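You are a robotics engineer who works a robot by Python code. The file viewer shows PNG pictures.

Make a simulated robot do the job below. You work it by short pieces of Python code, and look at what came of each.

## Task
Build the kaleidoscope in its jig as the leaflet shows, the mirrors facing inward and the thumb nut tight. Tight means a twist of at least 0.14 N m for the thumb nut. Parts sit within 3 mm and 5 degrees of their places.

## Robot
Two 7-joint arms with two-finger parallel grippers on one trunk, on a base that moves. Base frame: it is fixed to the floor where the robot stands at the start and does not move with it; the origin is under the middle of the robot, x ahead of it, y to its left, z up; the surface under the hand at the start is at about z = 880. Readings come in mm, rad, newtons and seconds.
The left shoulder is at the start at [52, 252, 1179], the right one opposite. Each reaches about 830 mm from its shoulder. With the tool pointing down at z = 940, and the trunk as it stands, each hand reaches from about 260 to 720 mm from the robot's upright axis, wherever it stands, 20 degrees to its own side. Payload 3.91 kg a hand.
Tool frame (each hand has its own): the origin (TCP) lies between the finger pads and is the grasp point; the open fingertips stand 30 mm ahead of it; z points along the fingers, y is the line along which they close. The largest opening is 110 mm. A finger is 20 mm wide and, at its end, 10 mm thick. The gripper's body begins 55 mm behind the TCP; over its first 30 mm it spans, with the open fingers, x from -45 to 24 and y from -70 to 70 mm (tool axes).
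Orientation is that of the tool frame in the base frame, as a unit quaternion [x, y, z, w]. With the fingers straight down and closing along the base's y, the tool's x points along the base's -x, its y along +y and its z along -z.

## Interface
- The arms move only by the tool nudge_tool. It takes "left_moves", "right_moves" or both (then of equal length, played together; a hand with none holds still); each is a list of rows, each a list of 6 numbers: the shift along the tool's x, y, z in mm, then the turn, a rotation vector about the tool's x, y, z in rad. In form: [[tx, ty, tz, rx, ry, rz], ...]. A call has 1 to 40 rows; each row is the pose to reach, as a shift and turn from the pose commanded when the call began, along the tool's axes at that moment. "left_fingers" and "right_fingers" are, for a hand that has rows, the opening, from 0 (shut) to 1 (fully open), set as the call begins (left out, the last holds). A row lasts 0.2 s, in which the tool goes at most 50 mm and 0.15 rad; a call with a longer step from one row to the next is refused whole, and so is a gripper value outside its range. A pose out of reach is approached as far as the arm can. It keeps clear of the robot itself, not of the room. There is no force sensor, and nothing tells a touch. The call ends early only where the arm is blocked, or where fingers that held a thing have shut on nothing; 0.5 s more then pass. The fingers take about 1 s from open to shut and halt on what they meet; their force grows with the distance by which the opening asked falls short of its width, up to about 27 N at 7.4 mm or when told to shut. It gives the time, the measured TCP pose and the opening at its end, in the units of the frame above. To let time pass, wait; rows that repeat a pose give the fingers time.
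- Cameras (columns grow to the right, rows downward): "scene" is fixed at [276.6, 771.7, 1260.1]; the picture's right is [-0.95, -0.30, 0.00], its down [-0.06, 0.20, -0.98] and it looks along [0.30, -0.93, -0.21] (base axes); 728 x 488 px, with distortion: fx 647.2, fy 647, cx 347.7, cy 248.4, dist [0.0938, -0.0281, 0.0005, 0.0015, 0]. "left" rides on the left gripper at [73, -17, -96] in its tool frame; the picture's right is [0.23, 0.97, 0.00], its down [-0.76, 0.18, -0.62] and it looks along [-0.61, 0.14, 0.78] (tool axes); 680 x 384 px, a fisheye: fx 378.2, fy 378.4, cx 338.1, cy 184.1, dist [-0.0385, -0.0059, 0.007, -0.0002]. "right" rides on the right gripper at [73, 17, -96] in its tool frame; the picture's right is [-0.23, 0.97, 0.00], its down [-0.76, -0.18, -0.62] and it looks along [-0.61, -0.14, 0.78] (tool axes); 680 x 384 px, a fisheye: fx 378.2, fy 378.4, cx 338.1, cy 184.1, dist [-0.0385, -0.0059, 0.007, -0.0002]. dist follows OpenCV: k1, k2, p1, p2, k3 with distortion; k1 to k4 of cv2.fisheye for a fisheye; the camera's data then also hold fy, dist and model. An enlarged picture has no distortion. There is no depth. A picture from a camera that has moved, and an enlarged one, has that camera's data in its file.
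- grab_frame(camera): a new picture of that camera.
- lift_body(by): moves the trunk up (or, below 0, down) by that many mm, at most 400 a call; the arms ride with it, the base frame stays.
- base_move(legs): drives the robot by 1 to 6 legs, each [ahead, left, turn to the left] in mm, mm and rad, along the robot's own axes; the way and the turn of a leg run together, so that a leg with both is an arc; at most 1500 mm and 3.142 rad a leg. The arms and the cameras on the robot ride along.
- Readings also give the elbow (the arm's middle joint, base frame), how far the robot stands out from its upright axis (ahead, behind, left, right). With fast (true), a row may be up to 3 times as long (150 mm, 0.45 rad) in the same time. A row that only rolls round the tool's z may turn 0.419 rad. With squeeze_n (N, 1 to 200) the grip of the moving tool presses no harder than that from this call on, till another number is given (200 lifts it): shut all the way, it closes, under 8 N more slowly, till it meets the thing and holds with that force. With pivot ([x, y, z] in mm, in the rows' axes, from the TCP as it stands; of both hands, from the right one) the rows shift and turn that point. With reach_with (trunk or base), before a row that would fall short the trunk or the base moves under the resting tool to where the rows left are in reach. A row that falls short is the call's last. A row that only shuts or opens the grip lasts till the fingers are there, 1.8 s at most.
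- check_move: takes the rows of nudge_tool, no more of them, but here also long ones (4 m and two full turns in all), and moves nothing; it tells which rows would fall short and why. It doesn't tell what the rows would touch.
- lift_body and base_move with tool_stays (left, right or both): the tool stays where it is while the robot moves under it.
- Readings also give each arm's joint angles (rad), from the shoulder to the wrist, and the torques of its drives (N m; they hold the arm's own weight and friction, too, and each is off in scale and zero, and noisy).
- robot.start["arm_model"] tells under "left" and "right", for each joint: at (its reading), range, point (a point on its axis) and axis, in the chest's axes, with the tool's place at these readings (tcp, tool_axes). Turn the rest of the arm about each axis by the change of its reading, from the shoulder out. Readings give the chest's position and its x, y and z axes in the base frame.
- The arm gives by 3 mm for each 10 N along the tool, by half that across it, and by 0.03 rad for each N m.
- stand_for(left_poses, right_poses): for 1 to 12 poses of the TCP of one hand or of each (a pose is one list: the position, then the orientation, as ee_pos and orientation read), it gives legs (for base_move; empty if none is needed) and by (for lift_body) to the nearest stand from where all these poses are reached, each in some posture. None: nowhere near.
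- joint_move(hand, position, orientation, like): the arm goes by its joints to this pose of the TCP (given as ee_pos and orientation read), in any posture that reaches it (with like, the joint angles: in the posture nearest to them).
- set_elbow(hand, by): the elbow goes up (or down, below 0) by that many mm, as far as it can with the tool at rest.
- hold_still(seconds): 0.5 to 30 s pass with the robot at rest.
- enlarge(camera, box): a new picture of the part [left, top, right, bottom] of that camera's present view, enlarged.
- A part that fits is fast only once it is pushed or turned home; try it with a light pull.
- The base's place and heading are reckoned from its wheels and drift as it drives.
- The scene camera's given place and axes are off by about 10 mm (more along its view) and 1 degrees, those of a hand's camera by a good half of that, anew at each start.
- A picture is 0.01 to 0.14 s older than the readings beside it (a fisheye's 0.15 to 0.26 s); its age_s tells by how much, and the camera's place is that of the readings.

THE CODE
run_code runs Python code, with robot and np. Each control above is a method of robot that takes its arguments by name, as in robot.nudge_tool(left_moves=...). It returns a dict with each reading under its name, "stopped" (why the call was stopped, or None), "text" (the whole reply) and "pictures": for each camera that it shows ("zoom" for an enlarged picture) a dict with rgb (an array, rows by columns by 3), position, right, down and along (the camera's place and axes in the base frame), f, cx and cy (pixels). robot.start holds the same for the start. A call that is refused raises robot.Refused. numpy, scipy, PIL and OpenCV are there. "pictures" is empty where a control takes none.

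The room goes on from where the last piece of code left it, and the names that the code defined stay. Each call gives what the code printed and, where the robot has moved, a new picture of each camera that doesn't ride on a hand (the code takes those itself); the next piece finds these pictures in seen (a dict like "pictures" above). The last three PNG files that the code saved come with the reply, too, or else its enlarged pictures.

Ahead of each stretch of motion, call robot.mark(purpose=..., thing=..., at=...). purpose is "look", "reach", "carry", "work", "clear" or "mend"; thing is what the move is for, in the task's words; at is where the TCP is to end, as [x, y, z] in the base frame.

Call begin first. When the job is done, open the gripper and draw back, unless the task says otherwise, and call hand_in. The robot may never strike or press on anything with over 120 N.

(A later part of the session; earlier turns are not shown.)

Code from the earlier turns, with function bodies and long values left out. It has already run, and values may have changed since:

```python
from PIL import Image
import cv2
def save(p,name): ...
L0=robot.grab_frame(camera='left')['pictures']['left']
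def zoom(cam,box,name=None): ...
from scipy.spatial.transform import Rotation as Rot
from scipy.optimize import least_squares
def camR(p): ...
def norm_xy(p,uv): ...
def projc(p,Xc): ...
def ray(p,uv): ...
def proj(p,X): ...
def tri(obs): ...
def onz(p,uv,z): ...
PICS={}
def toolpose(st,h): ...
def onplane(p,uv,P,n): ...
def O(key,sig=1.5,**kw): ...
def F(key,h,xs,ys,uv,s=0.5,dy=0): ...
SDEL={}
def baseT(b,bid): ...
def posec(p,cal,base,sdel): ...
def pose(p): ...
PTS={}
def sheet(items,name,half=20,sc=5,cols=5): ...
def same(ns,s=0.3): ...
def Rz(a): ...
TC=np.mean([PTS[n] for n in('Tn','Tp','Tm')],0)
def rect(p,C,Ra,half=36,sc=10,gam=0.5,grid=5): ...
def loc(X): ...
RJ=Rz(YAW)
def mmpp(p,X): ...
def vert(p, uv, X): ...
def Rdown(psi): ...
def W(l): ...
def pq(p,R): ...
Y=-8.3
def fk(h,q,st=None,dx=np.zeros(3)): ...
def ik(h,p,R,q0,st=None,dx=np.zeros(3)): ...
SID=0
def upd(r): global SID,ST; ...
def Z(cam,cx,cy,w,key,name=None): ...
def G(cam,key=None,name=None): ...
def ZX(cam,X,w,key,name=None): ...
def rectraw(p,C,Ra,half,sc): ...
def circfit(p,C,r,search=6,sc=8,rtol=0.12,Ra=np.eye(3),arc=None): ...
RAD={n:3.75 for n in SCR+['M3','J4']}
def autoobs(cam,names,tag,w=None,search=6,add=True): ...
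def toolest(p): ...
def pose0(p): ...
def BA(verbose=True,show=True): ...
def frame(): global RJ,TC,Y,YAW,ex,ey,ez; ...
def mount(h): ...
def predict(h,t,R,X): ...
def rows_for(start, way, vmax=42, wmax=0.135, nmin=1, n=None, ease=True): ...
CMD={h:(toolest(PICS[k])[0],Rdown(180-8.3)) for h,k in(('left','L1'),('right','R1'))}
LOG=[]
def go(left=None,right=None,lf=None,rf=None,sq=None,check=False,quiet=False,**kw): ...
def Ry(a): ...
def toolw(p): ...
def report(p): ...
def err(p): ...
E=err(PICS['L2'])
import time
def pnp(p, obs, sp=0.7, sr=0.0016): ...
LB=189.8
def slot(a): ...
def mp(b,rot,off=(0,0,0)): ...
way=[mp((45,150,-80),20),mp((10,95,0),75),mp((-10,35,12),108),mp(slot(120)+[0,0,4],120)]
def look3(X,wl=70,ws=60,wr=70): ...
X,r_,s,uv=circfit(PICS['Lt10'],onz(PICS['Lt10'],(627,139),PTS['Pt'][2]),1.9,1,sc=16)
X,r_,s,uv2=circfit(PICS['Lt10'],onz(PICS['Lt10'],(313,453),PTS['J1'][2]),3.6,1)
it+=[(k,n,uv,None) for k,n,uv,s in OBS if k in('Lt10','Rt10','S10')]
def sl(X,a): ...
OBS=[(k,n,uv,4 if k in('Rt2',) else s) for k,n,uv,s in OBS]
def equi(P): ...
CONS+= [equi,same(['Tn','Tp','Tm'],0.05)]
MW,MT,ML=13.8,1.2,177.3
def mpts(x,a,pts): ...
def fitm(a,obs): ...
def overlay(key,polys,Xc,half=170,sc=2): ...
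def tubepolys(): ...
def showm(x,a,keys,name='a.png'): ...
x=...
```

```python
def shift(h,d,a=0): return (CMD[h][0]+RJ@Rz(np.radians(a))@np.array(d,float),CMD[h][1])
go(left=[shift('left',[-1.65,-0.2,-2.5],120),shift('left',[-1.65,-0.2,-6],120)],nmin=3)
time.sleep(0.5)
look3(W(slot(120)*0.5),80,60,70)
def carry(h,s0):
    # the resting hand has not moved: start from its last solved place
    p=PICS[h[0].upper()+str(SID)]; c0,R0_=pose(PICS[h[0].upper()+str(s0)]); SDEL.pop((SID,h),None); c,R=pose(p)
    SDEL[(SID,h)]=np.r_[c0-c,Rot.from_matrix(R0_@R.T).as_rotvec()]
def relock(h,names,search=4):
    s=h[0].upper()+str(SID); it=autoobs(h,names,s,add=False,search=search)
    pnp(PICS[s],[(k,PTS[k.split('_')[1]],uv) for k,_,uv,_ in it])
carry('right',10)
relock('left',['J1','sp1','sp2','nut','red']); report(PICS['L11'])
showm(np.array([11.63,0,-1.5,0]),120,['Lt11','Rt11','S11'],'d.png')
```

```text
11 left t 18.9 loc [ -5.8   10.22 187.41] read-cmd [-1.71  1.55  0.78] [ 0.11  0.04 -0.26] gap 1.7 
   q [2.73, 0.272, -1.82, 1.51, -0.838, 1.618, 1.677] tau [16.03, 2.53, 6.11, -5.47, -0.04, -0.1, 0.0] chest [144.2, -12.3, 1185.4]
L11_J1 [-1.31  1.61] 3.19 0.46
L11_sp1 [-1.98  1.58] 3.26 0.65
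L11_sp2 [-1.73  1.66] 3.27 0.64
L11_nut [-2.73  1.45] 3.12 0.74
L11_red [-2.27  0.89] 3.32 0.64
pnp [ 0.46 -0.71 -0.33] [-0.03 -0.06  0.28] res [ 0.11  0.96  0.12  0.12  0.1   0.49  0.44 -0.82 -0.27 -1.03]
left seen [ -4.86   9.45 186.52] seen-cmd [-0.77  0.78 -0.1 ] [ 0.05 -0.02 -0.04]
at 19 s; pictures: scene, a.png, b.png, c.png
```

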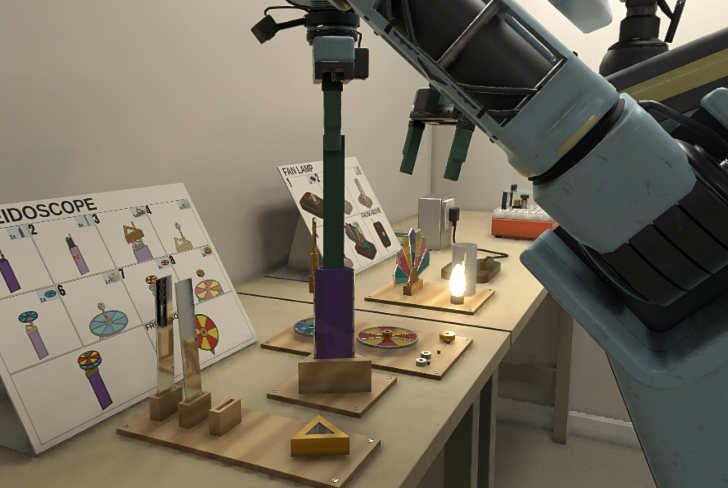

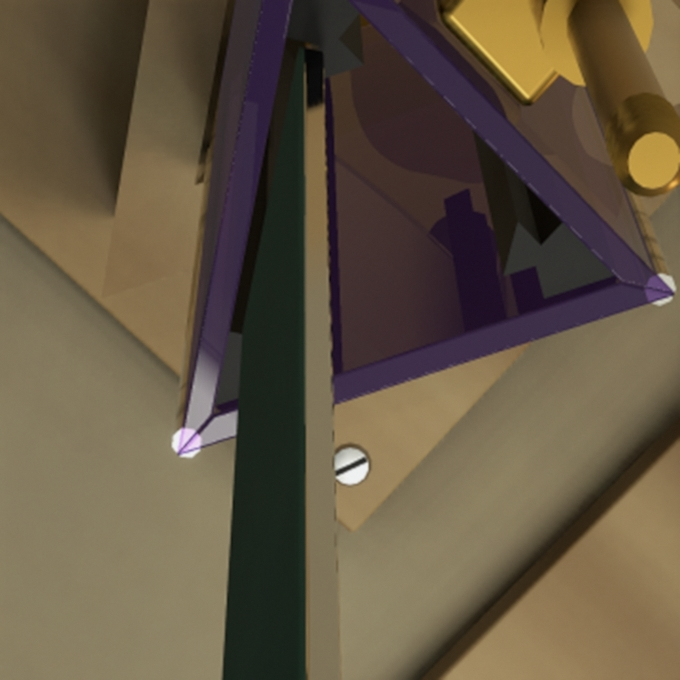

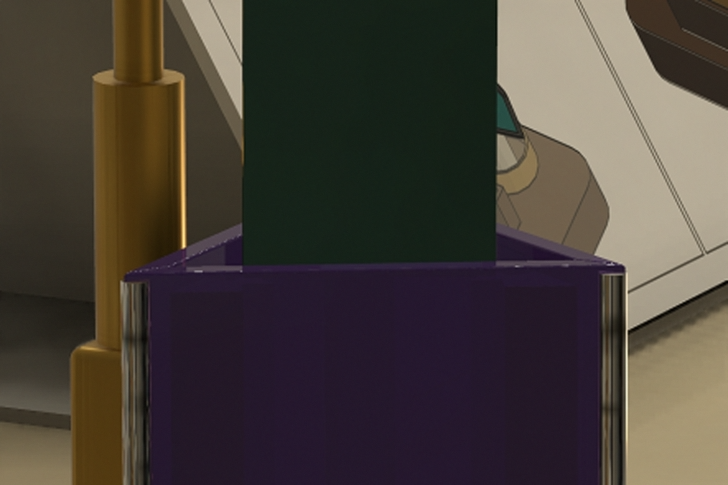

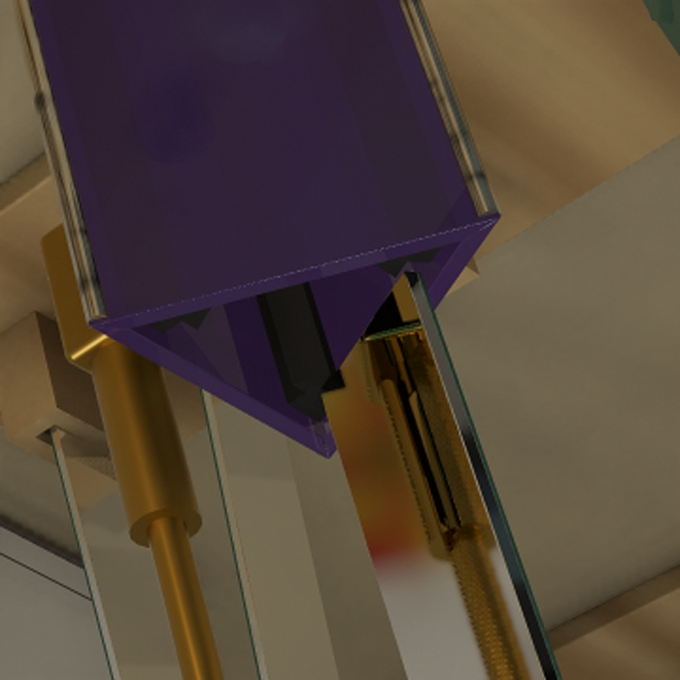

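```python
X,r_,s,uv=circfit(PICS['Lt11'],PTS['Pt'],2.0,2,sc=16)
it=autoobs('left',['sp1','sp2','nut','red'],'L11',add=False,search=3)
pnp(PICS['L11'],[(k,PTS[k.split('_')[1]],uv_) for k,_,uv_,_ in it]+[('Lt11',PTS['Pt'],uv),('Lt11',PTS['Tn'],(179,455)),('Lt11',PTS['Tm'],(674,293))],1,.003); report(PICS['L11'])
showm(np.array([11.63,0,-1.7,0]),120,['Lt11','Rt11','S11'],'d.png')
```

```text
L11_sp1 [0.   0.05] 3.25 0.66
L11_sp2 [0.1  0.12] 3.26 0.64
L11_nut [-0.31 -0.08] 3.11 0.74
L11_red [-0.18 -0.26] 3.31 0.65
pnp [ 0.25 -1.88  0.24] [ 0.12 -0.1   0.28] res [-0.07  0.12 -0.11  0.4   0.44 -0.39 -0.48 -1.    0.11 -0.13 -0.5   0.14  0.7   0.57]
left seen [ -4.88   8.5  186.97] seen-cmd [-0.79 -0.18  0.35] [ 0.2  -0.03 -0.05]
at 19 s; pictures: none, as the robot has not moved
```

View /workdir/runs/start0/d.png

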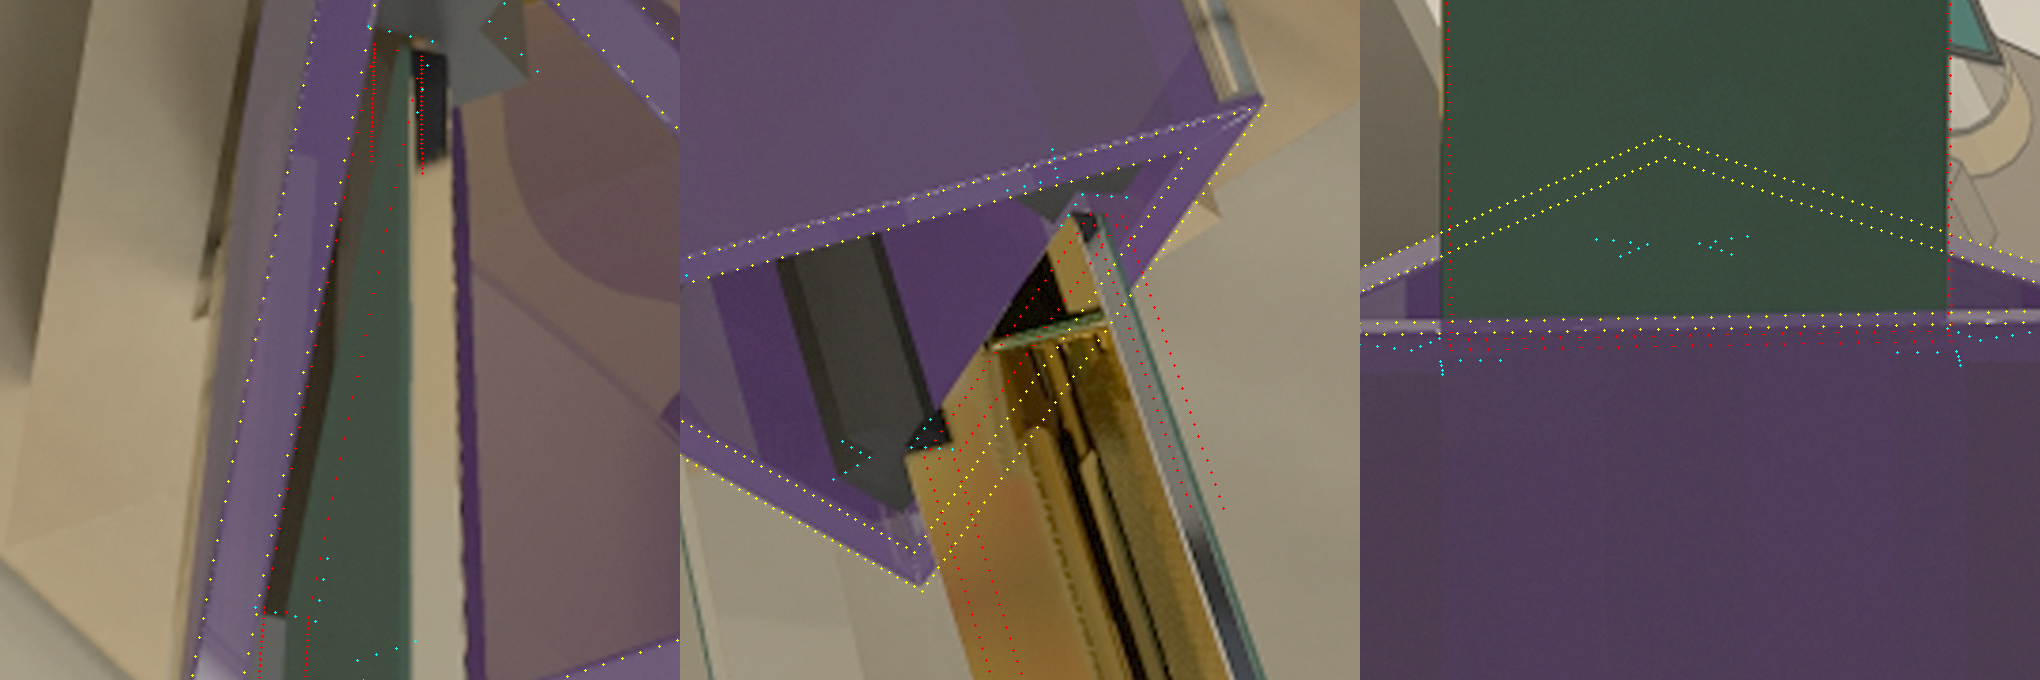

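```python
for s,h,c,r in LOG[-2:]:
    t,R,_,_=fk(h,r[h+'_joint angles'],LOG[-1][3]); print(sl(t,120),sl(t+R@[0,0,LB],120))
x=fitm(120,[('S11',1,-1,(243,281)),('S11',1,1,(496.5,279)),('Lt11',1,-1,(299,46)),('Rt11',1,1,(420,272)),('Rt11',-1,1,(405,272)),('Rt11',-1,-1,(321,394))][2:])
def rows_for(start,way,vmax=42,wmax=0.135,nmin=1,n=None,ease=True):
    P=[start]+list(way); seg=[]
    for (t0,R0_),(t1,R1) in zip(P[:-1],P[1:]):
        seg.append(max(np.linalg.norm(t1-t0)/vmax,np.linalg.norm(Rot.from_matrix(R0_.T@R1).as_rotvec())/wmax,1e-6))
    cum=np.r_[0,np.cumsum(seg)]; L=cum[-1]
    def wts(N):
        w=np.ones(N)
        if ease and N>=5: w[0]=0.5; w[-3:]=[0.7,0.3,0.04]
        elif ease and N>=3: w[-2:]=[0.5,0.05]
        return w
    N=n or nmin
    while n is None and wts(N).sum()<L: N+=1
    w=wts(N); out=[]
    for s in np.cumsum(w)/w.sum()*L:
        i=max(0,min(np.searchsorted(cum,s-1e-12)-1,len(seg)-1)); f=(s-cum[i])/seg[i]
        t=P[i][0]+f*(P[i+1][0]-P[i][0]); R=P[i][1]@Rot.from_rotvec(f*Rot.from_matrix(P[i][1].T@P[i+1][1]).as_rotvec()).as_matrix()
        out.append([float(v) for v in np.r_[start[1].T@(t-start[0]),Rot.from_matrix(start[1].T@R).as_rotvec()]])
    return out
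go(left=[shift('left',[11.63-x[0],0.3,0],120)],nmin=3)
look3(W(slot(120)*0.5),80,60,70); carry('right',10)
def lockT(names):
    s=str(SID); X,r_,sc_,uv=circfit(PICS['Lt'+s],PTS['Pt'],2.0,3,sc=16)
    it=autoobs('left',names,'L'+s,add=False,search=4)
    pnp(PICS['L'+s],[(k,PTS[k.split('_')[1]],uv_) for k,_,uv_,_ in it]+[('Lt'+s,PTS['Pt'],uv)],1,.003); report(PICS['L'+s])
lockT(['sp1','sp2','nut','red'])
showm(np.array([11.63,0,-1.7,0]),120,['Lt12','Rt12','S12'],'d.png')
```

```text
[ 13.52  -0.13 193.83] [13.84 -0.14  4.03]
[ 11.65  -0.07 187.12] [12.29  0.11 -2.68]
foot (out, side, up, yaw) [10.4  -0.25 -1.9  -0.22] res [ 0.03  0.01  0.5   0.86 -0.64 -0.28  0.2  -0.61 -0.22]
12 left t 19.6 loc [ -5.97  10.7  187.91] read-cmd [-1.01  1.12  1.28] [ 0.11  0.04 -0.26] gap 1.7 
   q [2.731, 0.276, -1.82, 1.513, -0.84, 1.616, 1.677] tau [16.76, 1.99, 6.25, -5.51, -0.02, -0.08, 0.03] chest [144.2, -12.3, 1185.4]
L12_sp1 [-1.38  0.94] 3.25 0.66
L12_sp2 [-1.14  1.04] 3.27 0.63
L12_nut [-2.08  0.79] 3.13 0.74
L12_red [-1.61  0.25] 3.32 0.65
pnp [-0.22 -1.05 -0.21] [ 0.08 -0.06  0.28] res [ 0.02  0.19  0.01  0.45  0.37 -0.26 -0.38 -0.8   0.09  0.2 ]
left seen [ -4.84   8.93 186.71] seen-cmd [ 0.12 -0.66  0.08] [ 0.17 -0.01 -0.02]
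at 20 s; pictures: scene, a.png, b.png, c.png
```

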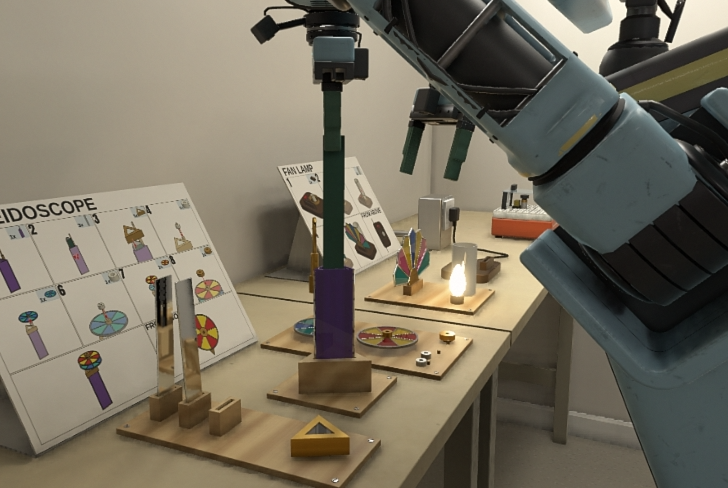

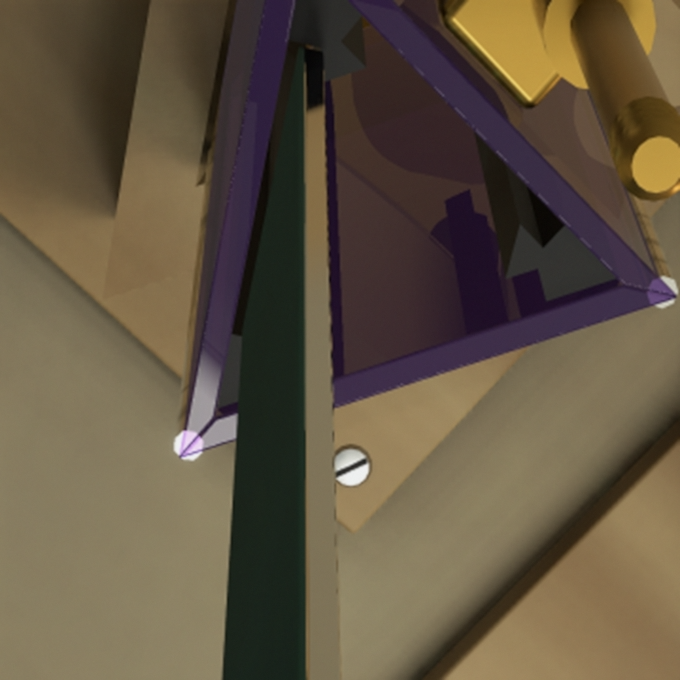

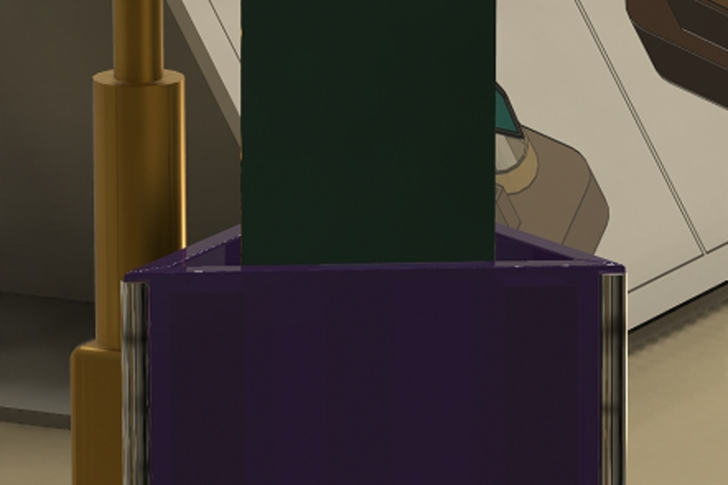

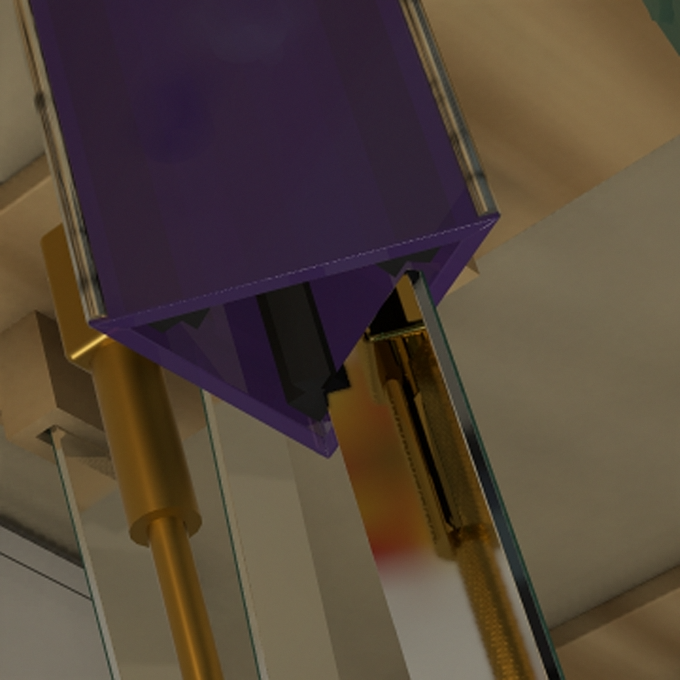

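View /workdir/runs/start0/d.png

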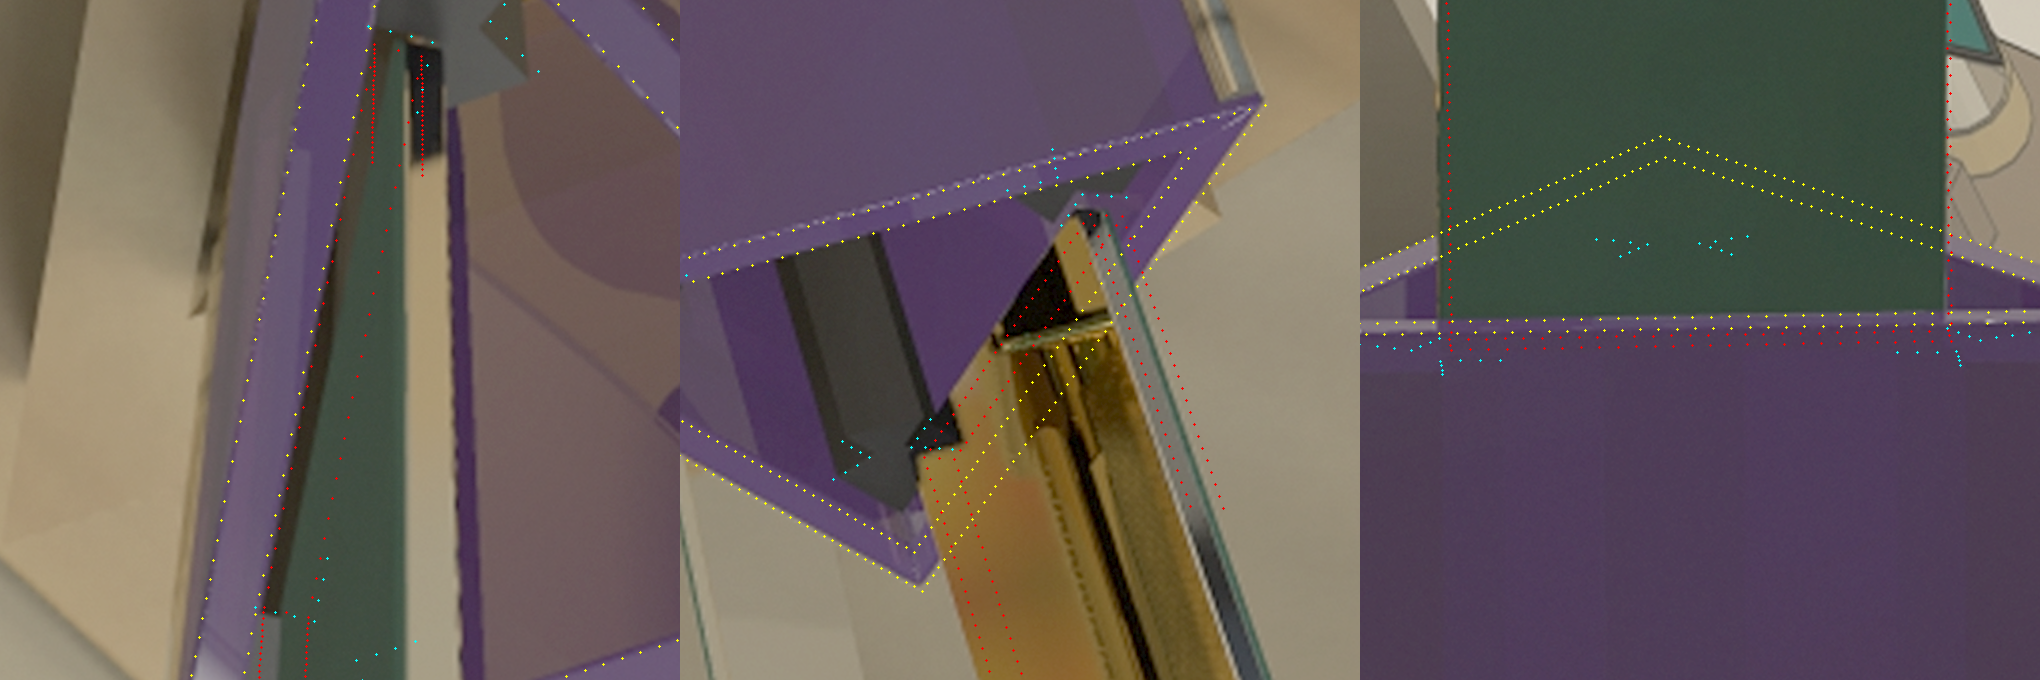

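```python
old={k:PICS[k]['rgb'].copy() for k in('Lt12','Rt12','S12')}
time.sleep(1)
look3(W(slot(120)*0.5),80,60,70)
for s,h,c,r in LOG[-3:]:
    t,R,_,_=fk(h,r[h+'_joint angles'],LOG[-1][3]); print(sl(t,120),sl(t+R@[0,0,LB],120))
showm(np.array([11.63,0,-1.7,0]),120,['Lt12','Rt12','S12'],'d.png')
def showm(x,a,keys,name='a.png'):
    pl=tubepolys()+[(mpts(x,a,[[MT,MW,0],[MT,-MW,0],[-MT,-MW,0],[-MT,MW,0],[MT,MW,0]]),(255,0,0))]+[(mpts(x,a,[[i*MT,j*MW,0],[i*MT,j*MW,25]]),(255,0,0)) for i in(1,-1) for j in(1,-1)]
    for k,nm in zip(keys,['a.png','b.png','c.png']): Image.fromarray(overlay(k,pl,mpts(x,a,[0,0,0])[0])).save(nm)
showm(np.array([11.63,0,-1.7,0]),120,['Lt12','Rt12','S12'])
```

```text
[ 13.51  -0.15 193.83] [13.84 -0.14  4.03]
[ 11.64  -0.09 187.11] [12.29  0.11 -2.68]
[ 12.41  -0.9  187.47] [12.46 -1.   -2.33]
at 20 s; pictures: a.png, b.png, c.png
```

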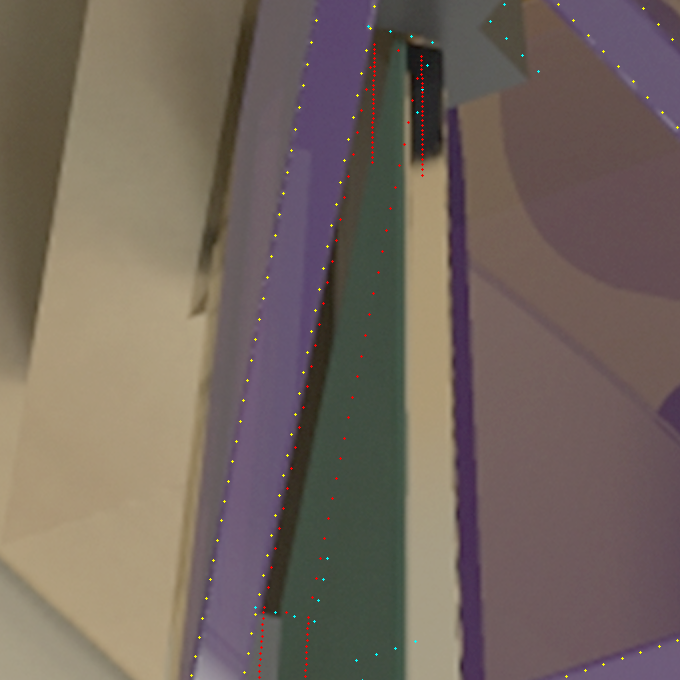

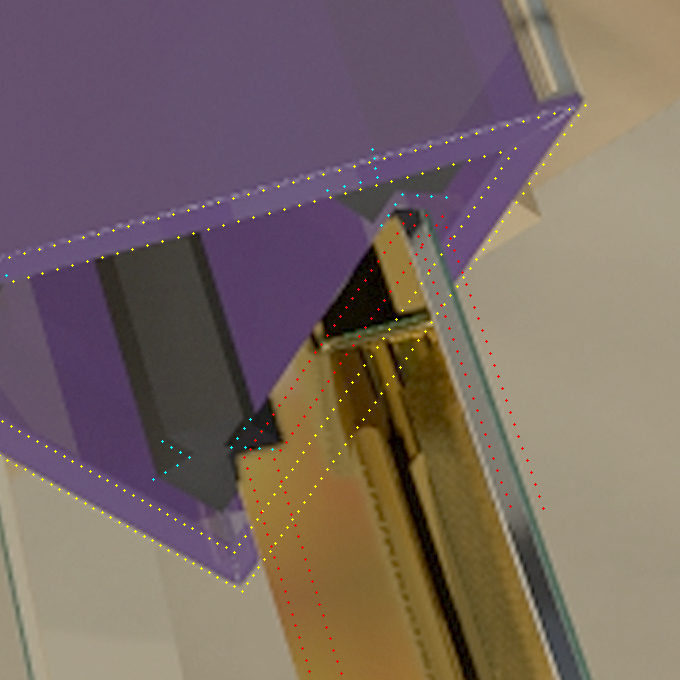

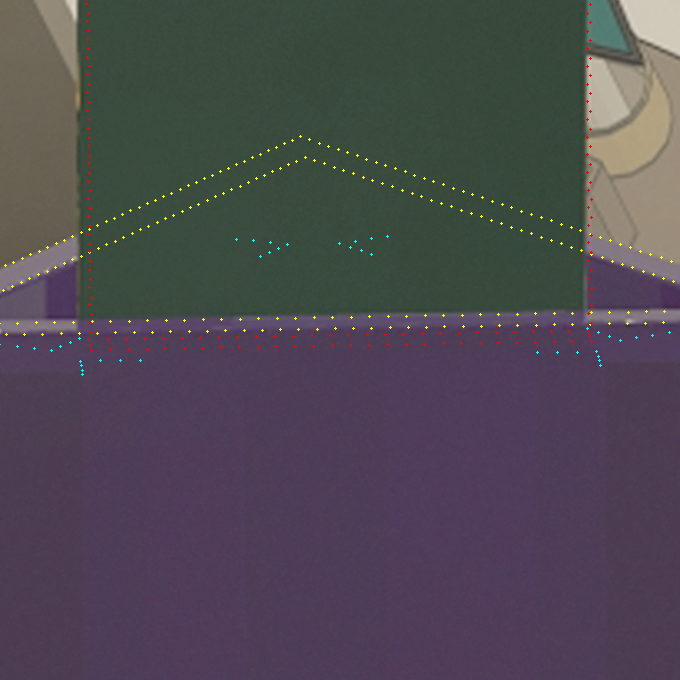

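```python
go(left=[shift('left',[1.2,0.7,0],120)],nmin=3)
def chk(a,z,names=['sp1','sp2','nut','red']):
    look3(W(slot(a)*0.5),80,60,70); carry('right',10); lockT(names); s=str(SID)
    showm(np.array([11.63,0,z,0]),a,['Lt'+s,'Rt'+s,'S'+s])
chk(120,-1.7)
```

```text
13 left t 20.6 loc [ -7.54  11.08 187.01] read-cmd [-1.38  0.81  0.38] [ 0.11  0.04 -0.26] gap 1.7 
   q [2.731, 0.278, -1.82, 1.52, -0.838, 1.614, 1.681] tau [15.96, 1.6, 6.4, -6.02, -0.01, 0.0, -0.02] chest [144.1, -12.3, 1185.4]
L13_sp1 [-1.89  1.07] 3.25 0.66
L13_sp2 [-1.66  1.14] 3.27 0.64
L13_nut [-2.54  1.04] 3.12 0.73
L13_red [-2.12  0.47] 3.31 0.65
pnp [ 0.07 -0.75 -0.13] [ 0.04 -0.09  0.29] res [ 0.    0.17 -0.04  0.36  0.4  -0.15 -0.27 -0.69  0.05  0.15]
left seen [ -7.17   9.56 186.2 ] seen-cmd [-1.   -0.71 -0.43] [ 0.13 -0.05 -0.01]
at 21 s; pictures: scene, a.png, b.png, c.png
```

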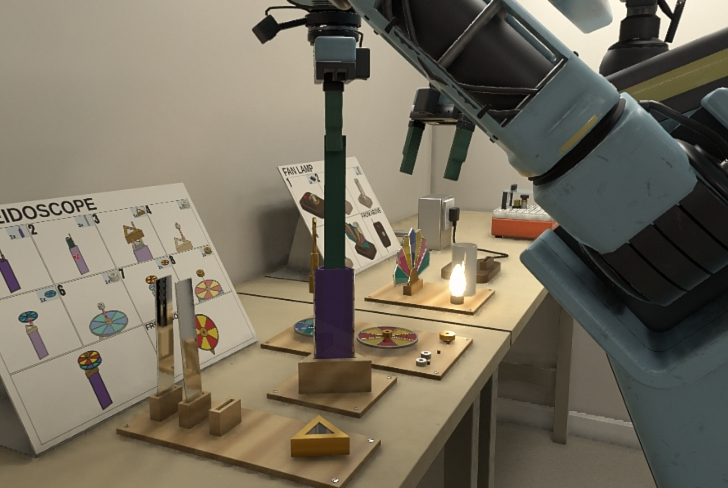

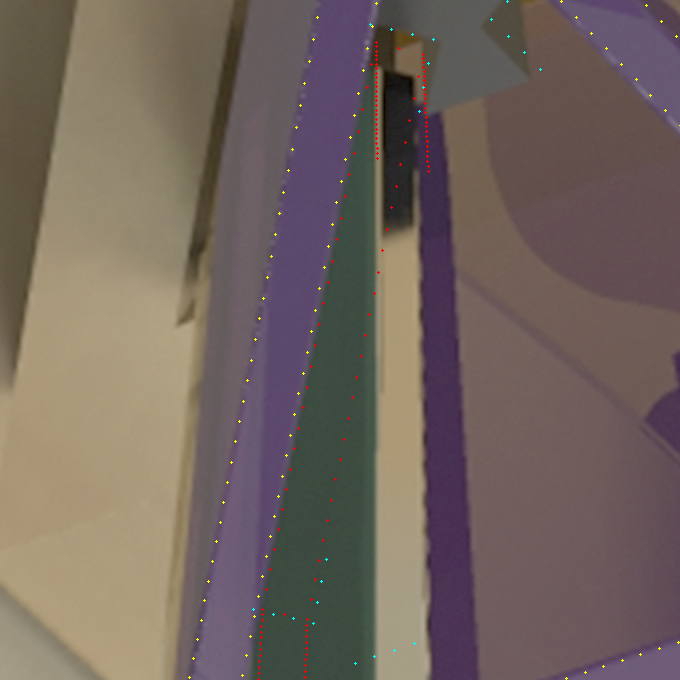

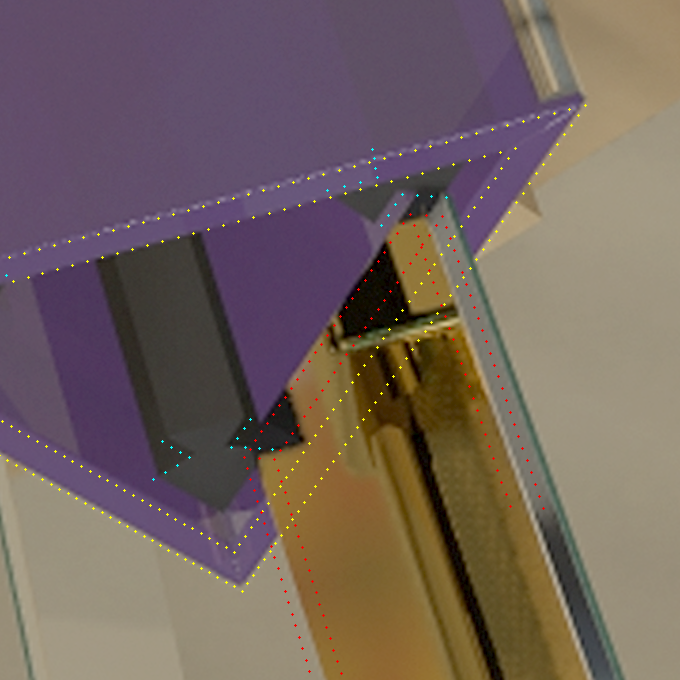

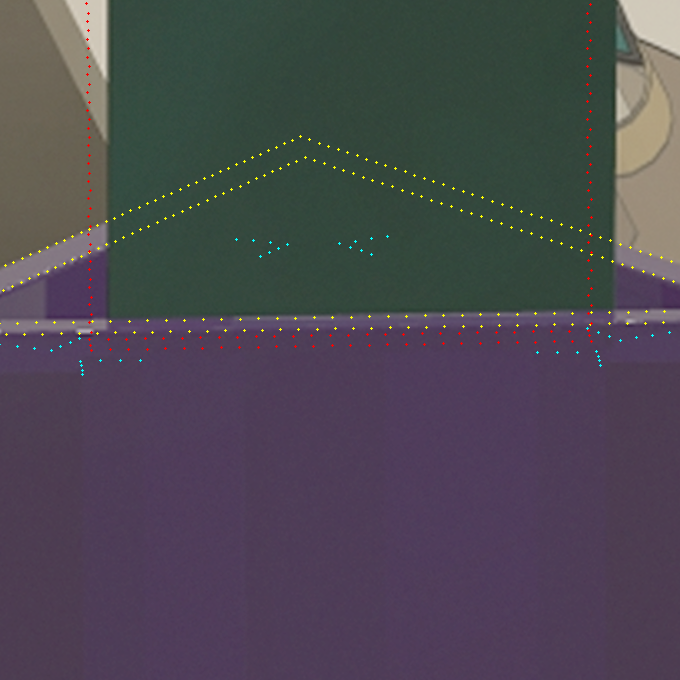

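```python
go(left=[shift('left',[0,-0.8,0],120)],nmin=3)
chk(120,-2.2)
```

```text
14 left t 21.3 loc [ -5.38  11.5  185.41] read-cmd [ 0.09  0.82 -1.22] [ 0.11  0.04 -0.26] gap 1.7 
   q [2.73, 0.278, -1.82, 1.517, -0.84, 1.616, 1.679] tau [16.17, 2.09, 6.29, -5.49, -0.05, -0.08, 0.03] chest [144.3, -12.4, 1185.4]
L14_sp1 [0.58 1.43] 3.25 0.65
L14_sp2 [0.81 1.44] 3.25 0.64
L14_nut [-0.05  1.51] 3.12 0.74
L14_red [0.19 0.89] 3.3 0.65
pnp [-1.94 -0.95  0.11] [ 0.04 -0.05  0.31] res [-0.06  0.11 -0.16  0.25  0.35 -0.11  0.06 -0.8  -0.07  0.37]
left seen [ -6.63   9.43 185.44] seen-cmd [-1.16 -1.25 -1.19] [0.12 0.01 0.01]
at 21 s; pictures: scene, a.png, b.png, c.png
```

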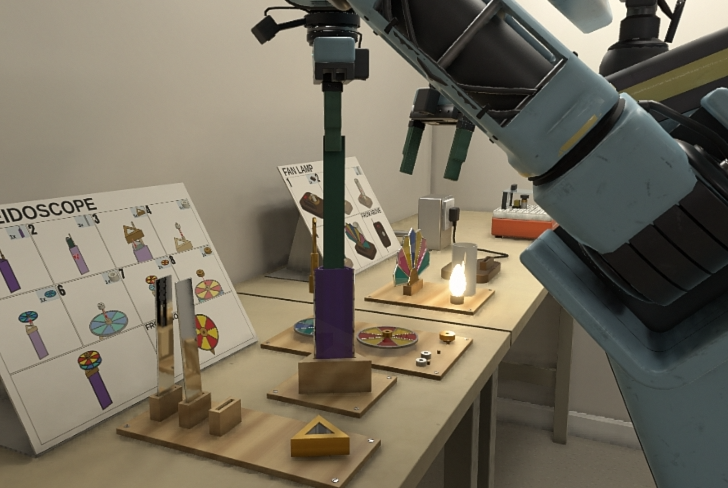

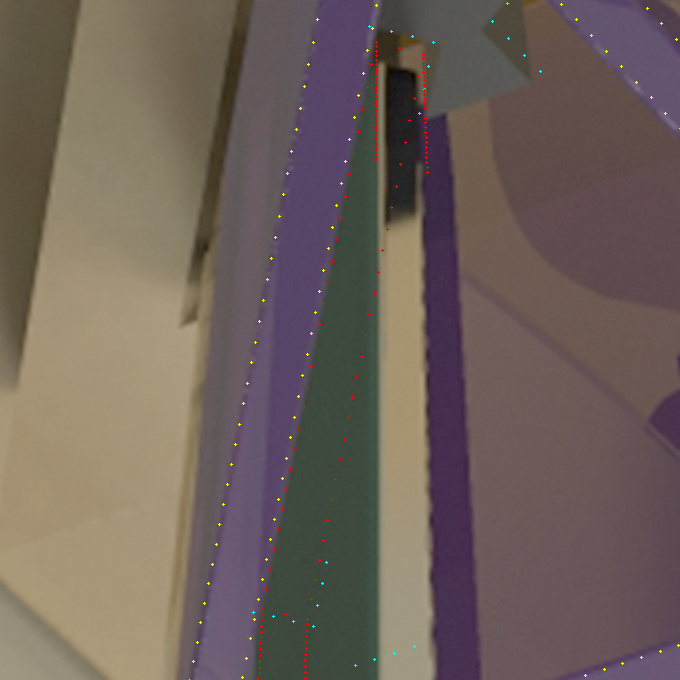

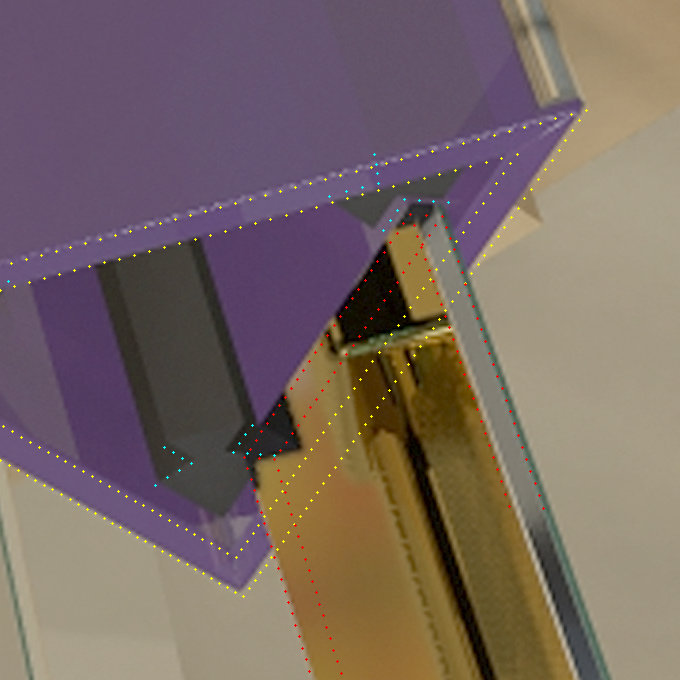

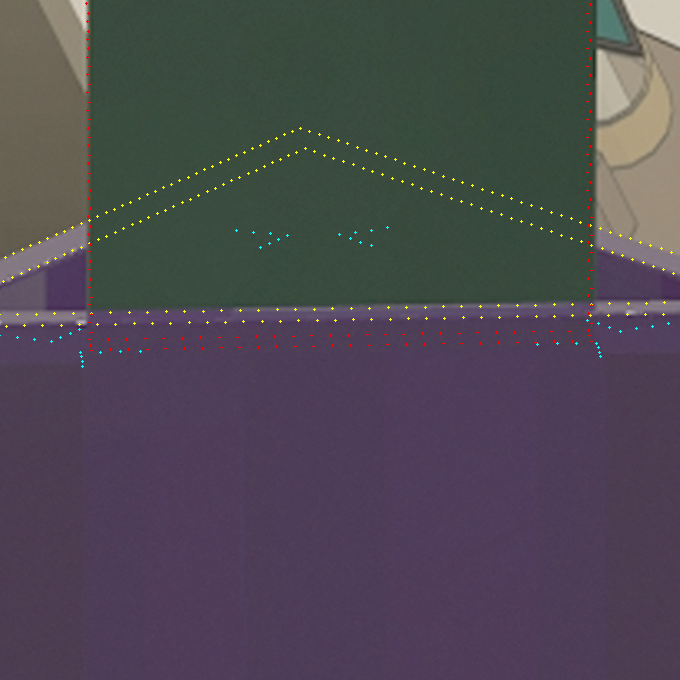

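```python
def grip_pic(name,h='left'):
    p=G(h,h[0].upper()+str(SID)); m,Rm=mount(h); uv=projc(L0,(np.array([10,0,20.])-m)@Rm)[0]; return Z(h,uv[0],uv[1],113,'g'+str(SID),name)
g0=grip_pic(None)
go(left=[shift('left',[0,-0.1,-8],120)],nmin=4)
chk(120,-11); g1=grip_pic(None)
Image.fromarray(np.hstack([g0['rgb'][:,170:510],g1['rgb'][:,170:510]])).save('c.png')
```

```text
15 left t 22.3 loc [ -6.65  11.21 177.41] read-cmd [-1.27  0.49 -1.22] [ 0.    0.   -0.26] gap 1.7 
   q [2.723, 0.284, -1.826, 1.538, -0.848, 1.597, 1.688] tau [16.05, 1.95, 6.33, -5.57, -0.05, -0.06, 0.05] chest [144.2, -12.4, 1185.4]
L15_sp1 [-0.5   0.27] 3.24 0.66
L15_sp2 [-0.26  0.24] 3.26 0.64
L15_nut [-1.08  0.47] 3.09 0.74
L15_red [-1.03 -0.2 ] 3.31 0.65
pnp [ 0.05 -0.21  0.35] [0.08 0.02 0.23] res [-0.25  0.24 -0.51  0.46  0.56  0.05  0.12 -0.96  0.07  0.11]
left seen [ -5.73  10.11 177.88] seen-cmd [-0.34 -0.62 -0.75] [ 0.06  0.01 -0.05]
at 22 s; pictures: scene, a.png, b.png, c.png
```

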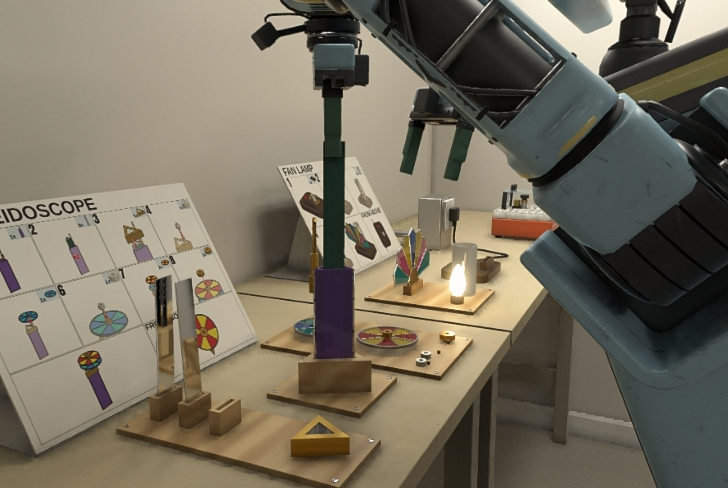

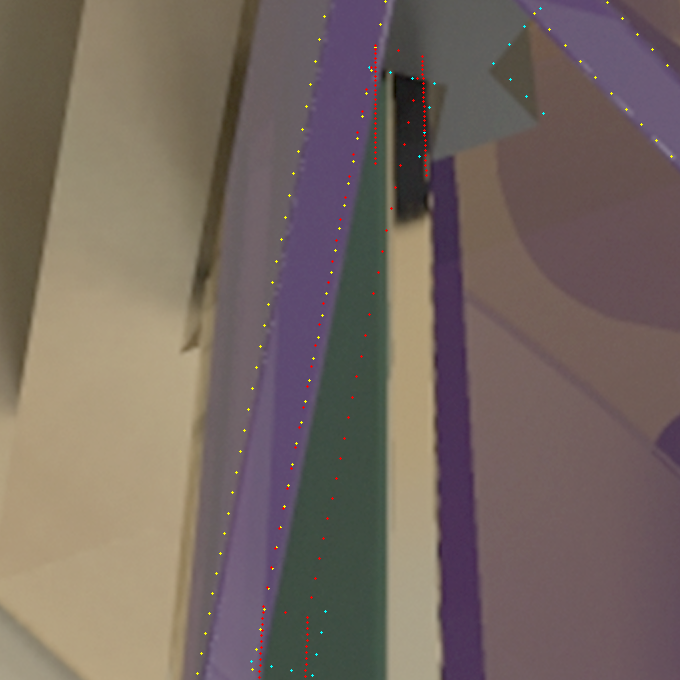

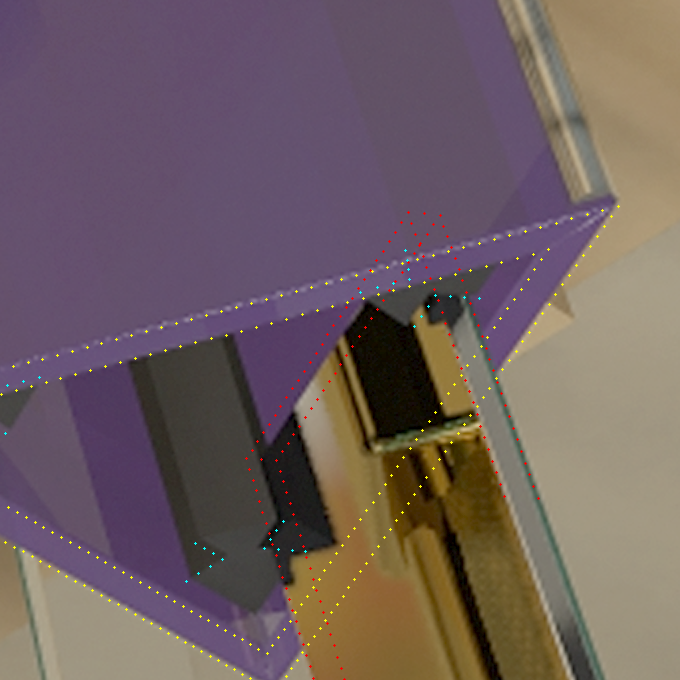

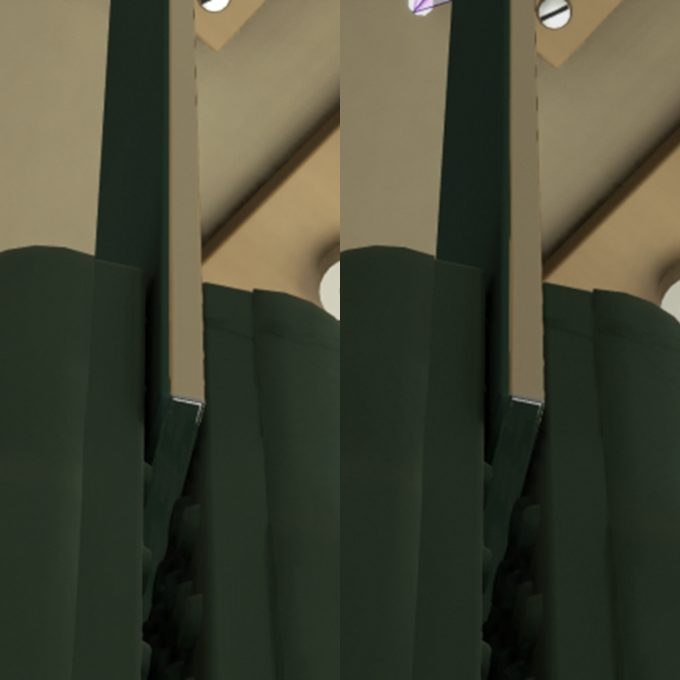

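```python
go(left=[shift('left',[0,0,-146],120)],vmax=15)
g2=grip_pic('a.png'); G('right','R'+str(SID)); carry('right',10)
ZX('scene',W([0,0,10]),70,'S16','b.png'); ZX('right',W([0,0,8]),90,'Rt16','c.png');
```

```text
16 left t 25.0 loc [-5.92 11.72 33.41] read-cmd [-0.53  1.    0.78] [ 0.11  0.04 -0.26] gap 1.7 
   q [2.553, 0.302, -1.965, 1.787, -1.042, 1.293, 1.813] tau [16.88, 1.69, 6.81, -4.51, 0.04, -0.02, 0.04] chest [144.3, -12.3, 1185.6]
at 25 s; pictures: scene, a.png, b.png, c.png
```

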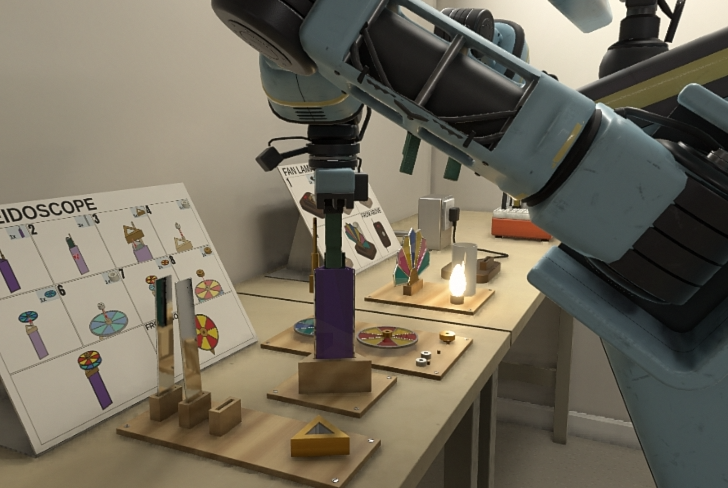

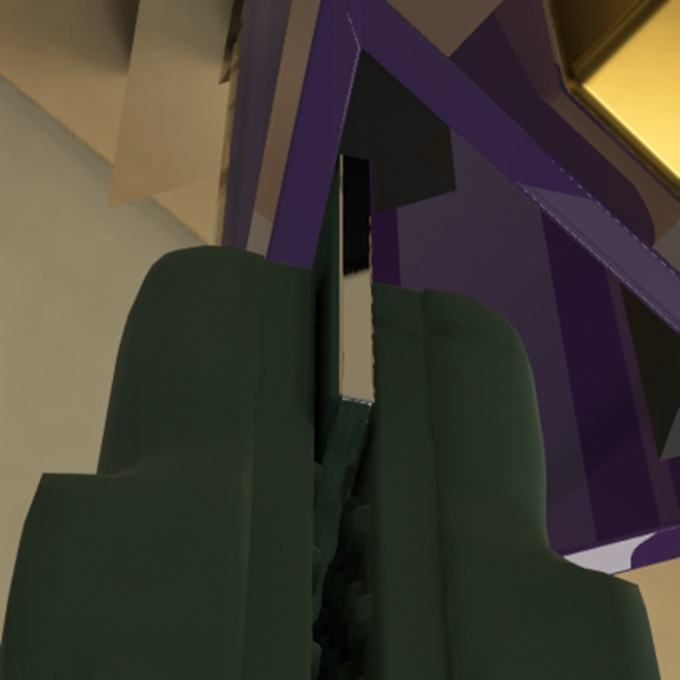

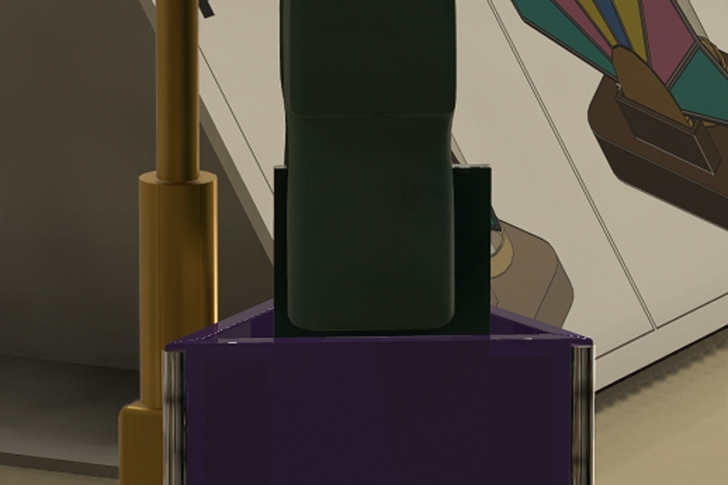

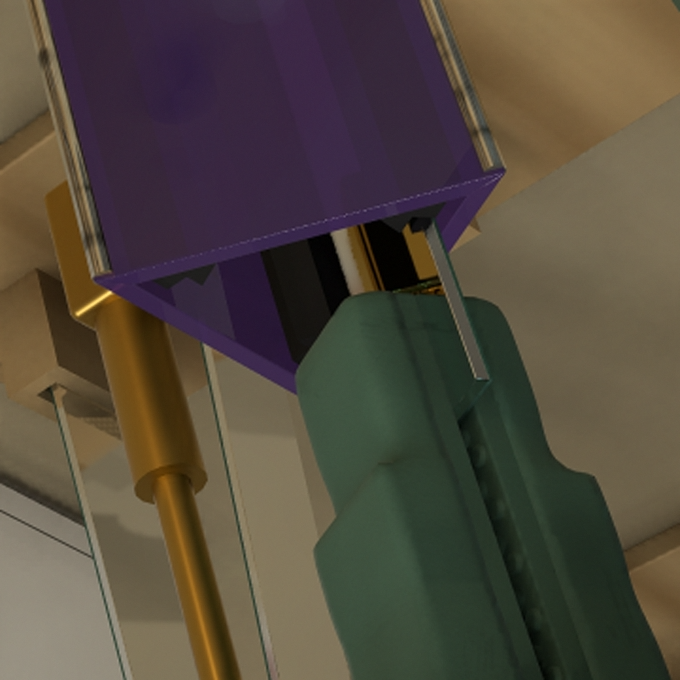

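```python
robot.mark(purpose='clear',thing='first mirror',at=W(slot(120)+[0,0,60]).round().tolist())
go(left=[CMD['left']],lf=7)
go(left=[shift('left',[0,0,28])],nmin=3)
G('left','L'+str(SID)); G('right','R'+str(SID)); carry('right',10)
ZX('scene',W([0,0,10]),70,'S18','b.png'); ZX('right',W([0,0,8]),90,'Rt18','c.png'); ZX('scene',W([120,169,5]),70,'S18m','a.png')
print(proj(PICS['S18m'],[PTS[n] for n in('a2','b2','a3','b3')]))
```

```text
17 left t 25.6 loc [-6.02 11.71 33.41] read-cmd [-0.63  0.98  0.78] [ 0.11  0.04 -0.26] gap 7.6 
   q [2.553, 0.304, -1.965, 1.787, -1.042, 1.293, 1.813] tau [17.01, 1.22, 7.1, -4.79, -0.02, 0.02, 0.02] chest [144.1, -12.4, 1185.6]
18 left t 26.4 loc [-7.07 11.96 60.21] read-cmd [-1.68  1.23 -0.42] [ 0.11  0.04 -0.26] gap 7.6 
   q [2.587, 0.309, -1.932, 1.758, -1.004, 1.349, 1.792] tau [17.59, 2.04, 7.38, -4.62, 0.05, 0.0, -0.04] chest [144.1, -12.3, 1185.6]
[[508.46 203.73]
 [353.41 256.57]
 [277.55 173.55]
 [118.07 223.01]]
at 26 s; pictures: scene, b.png, c.png, a.png
```

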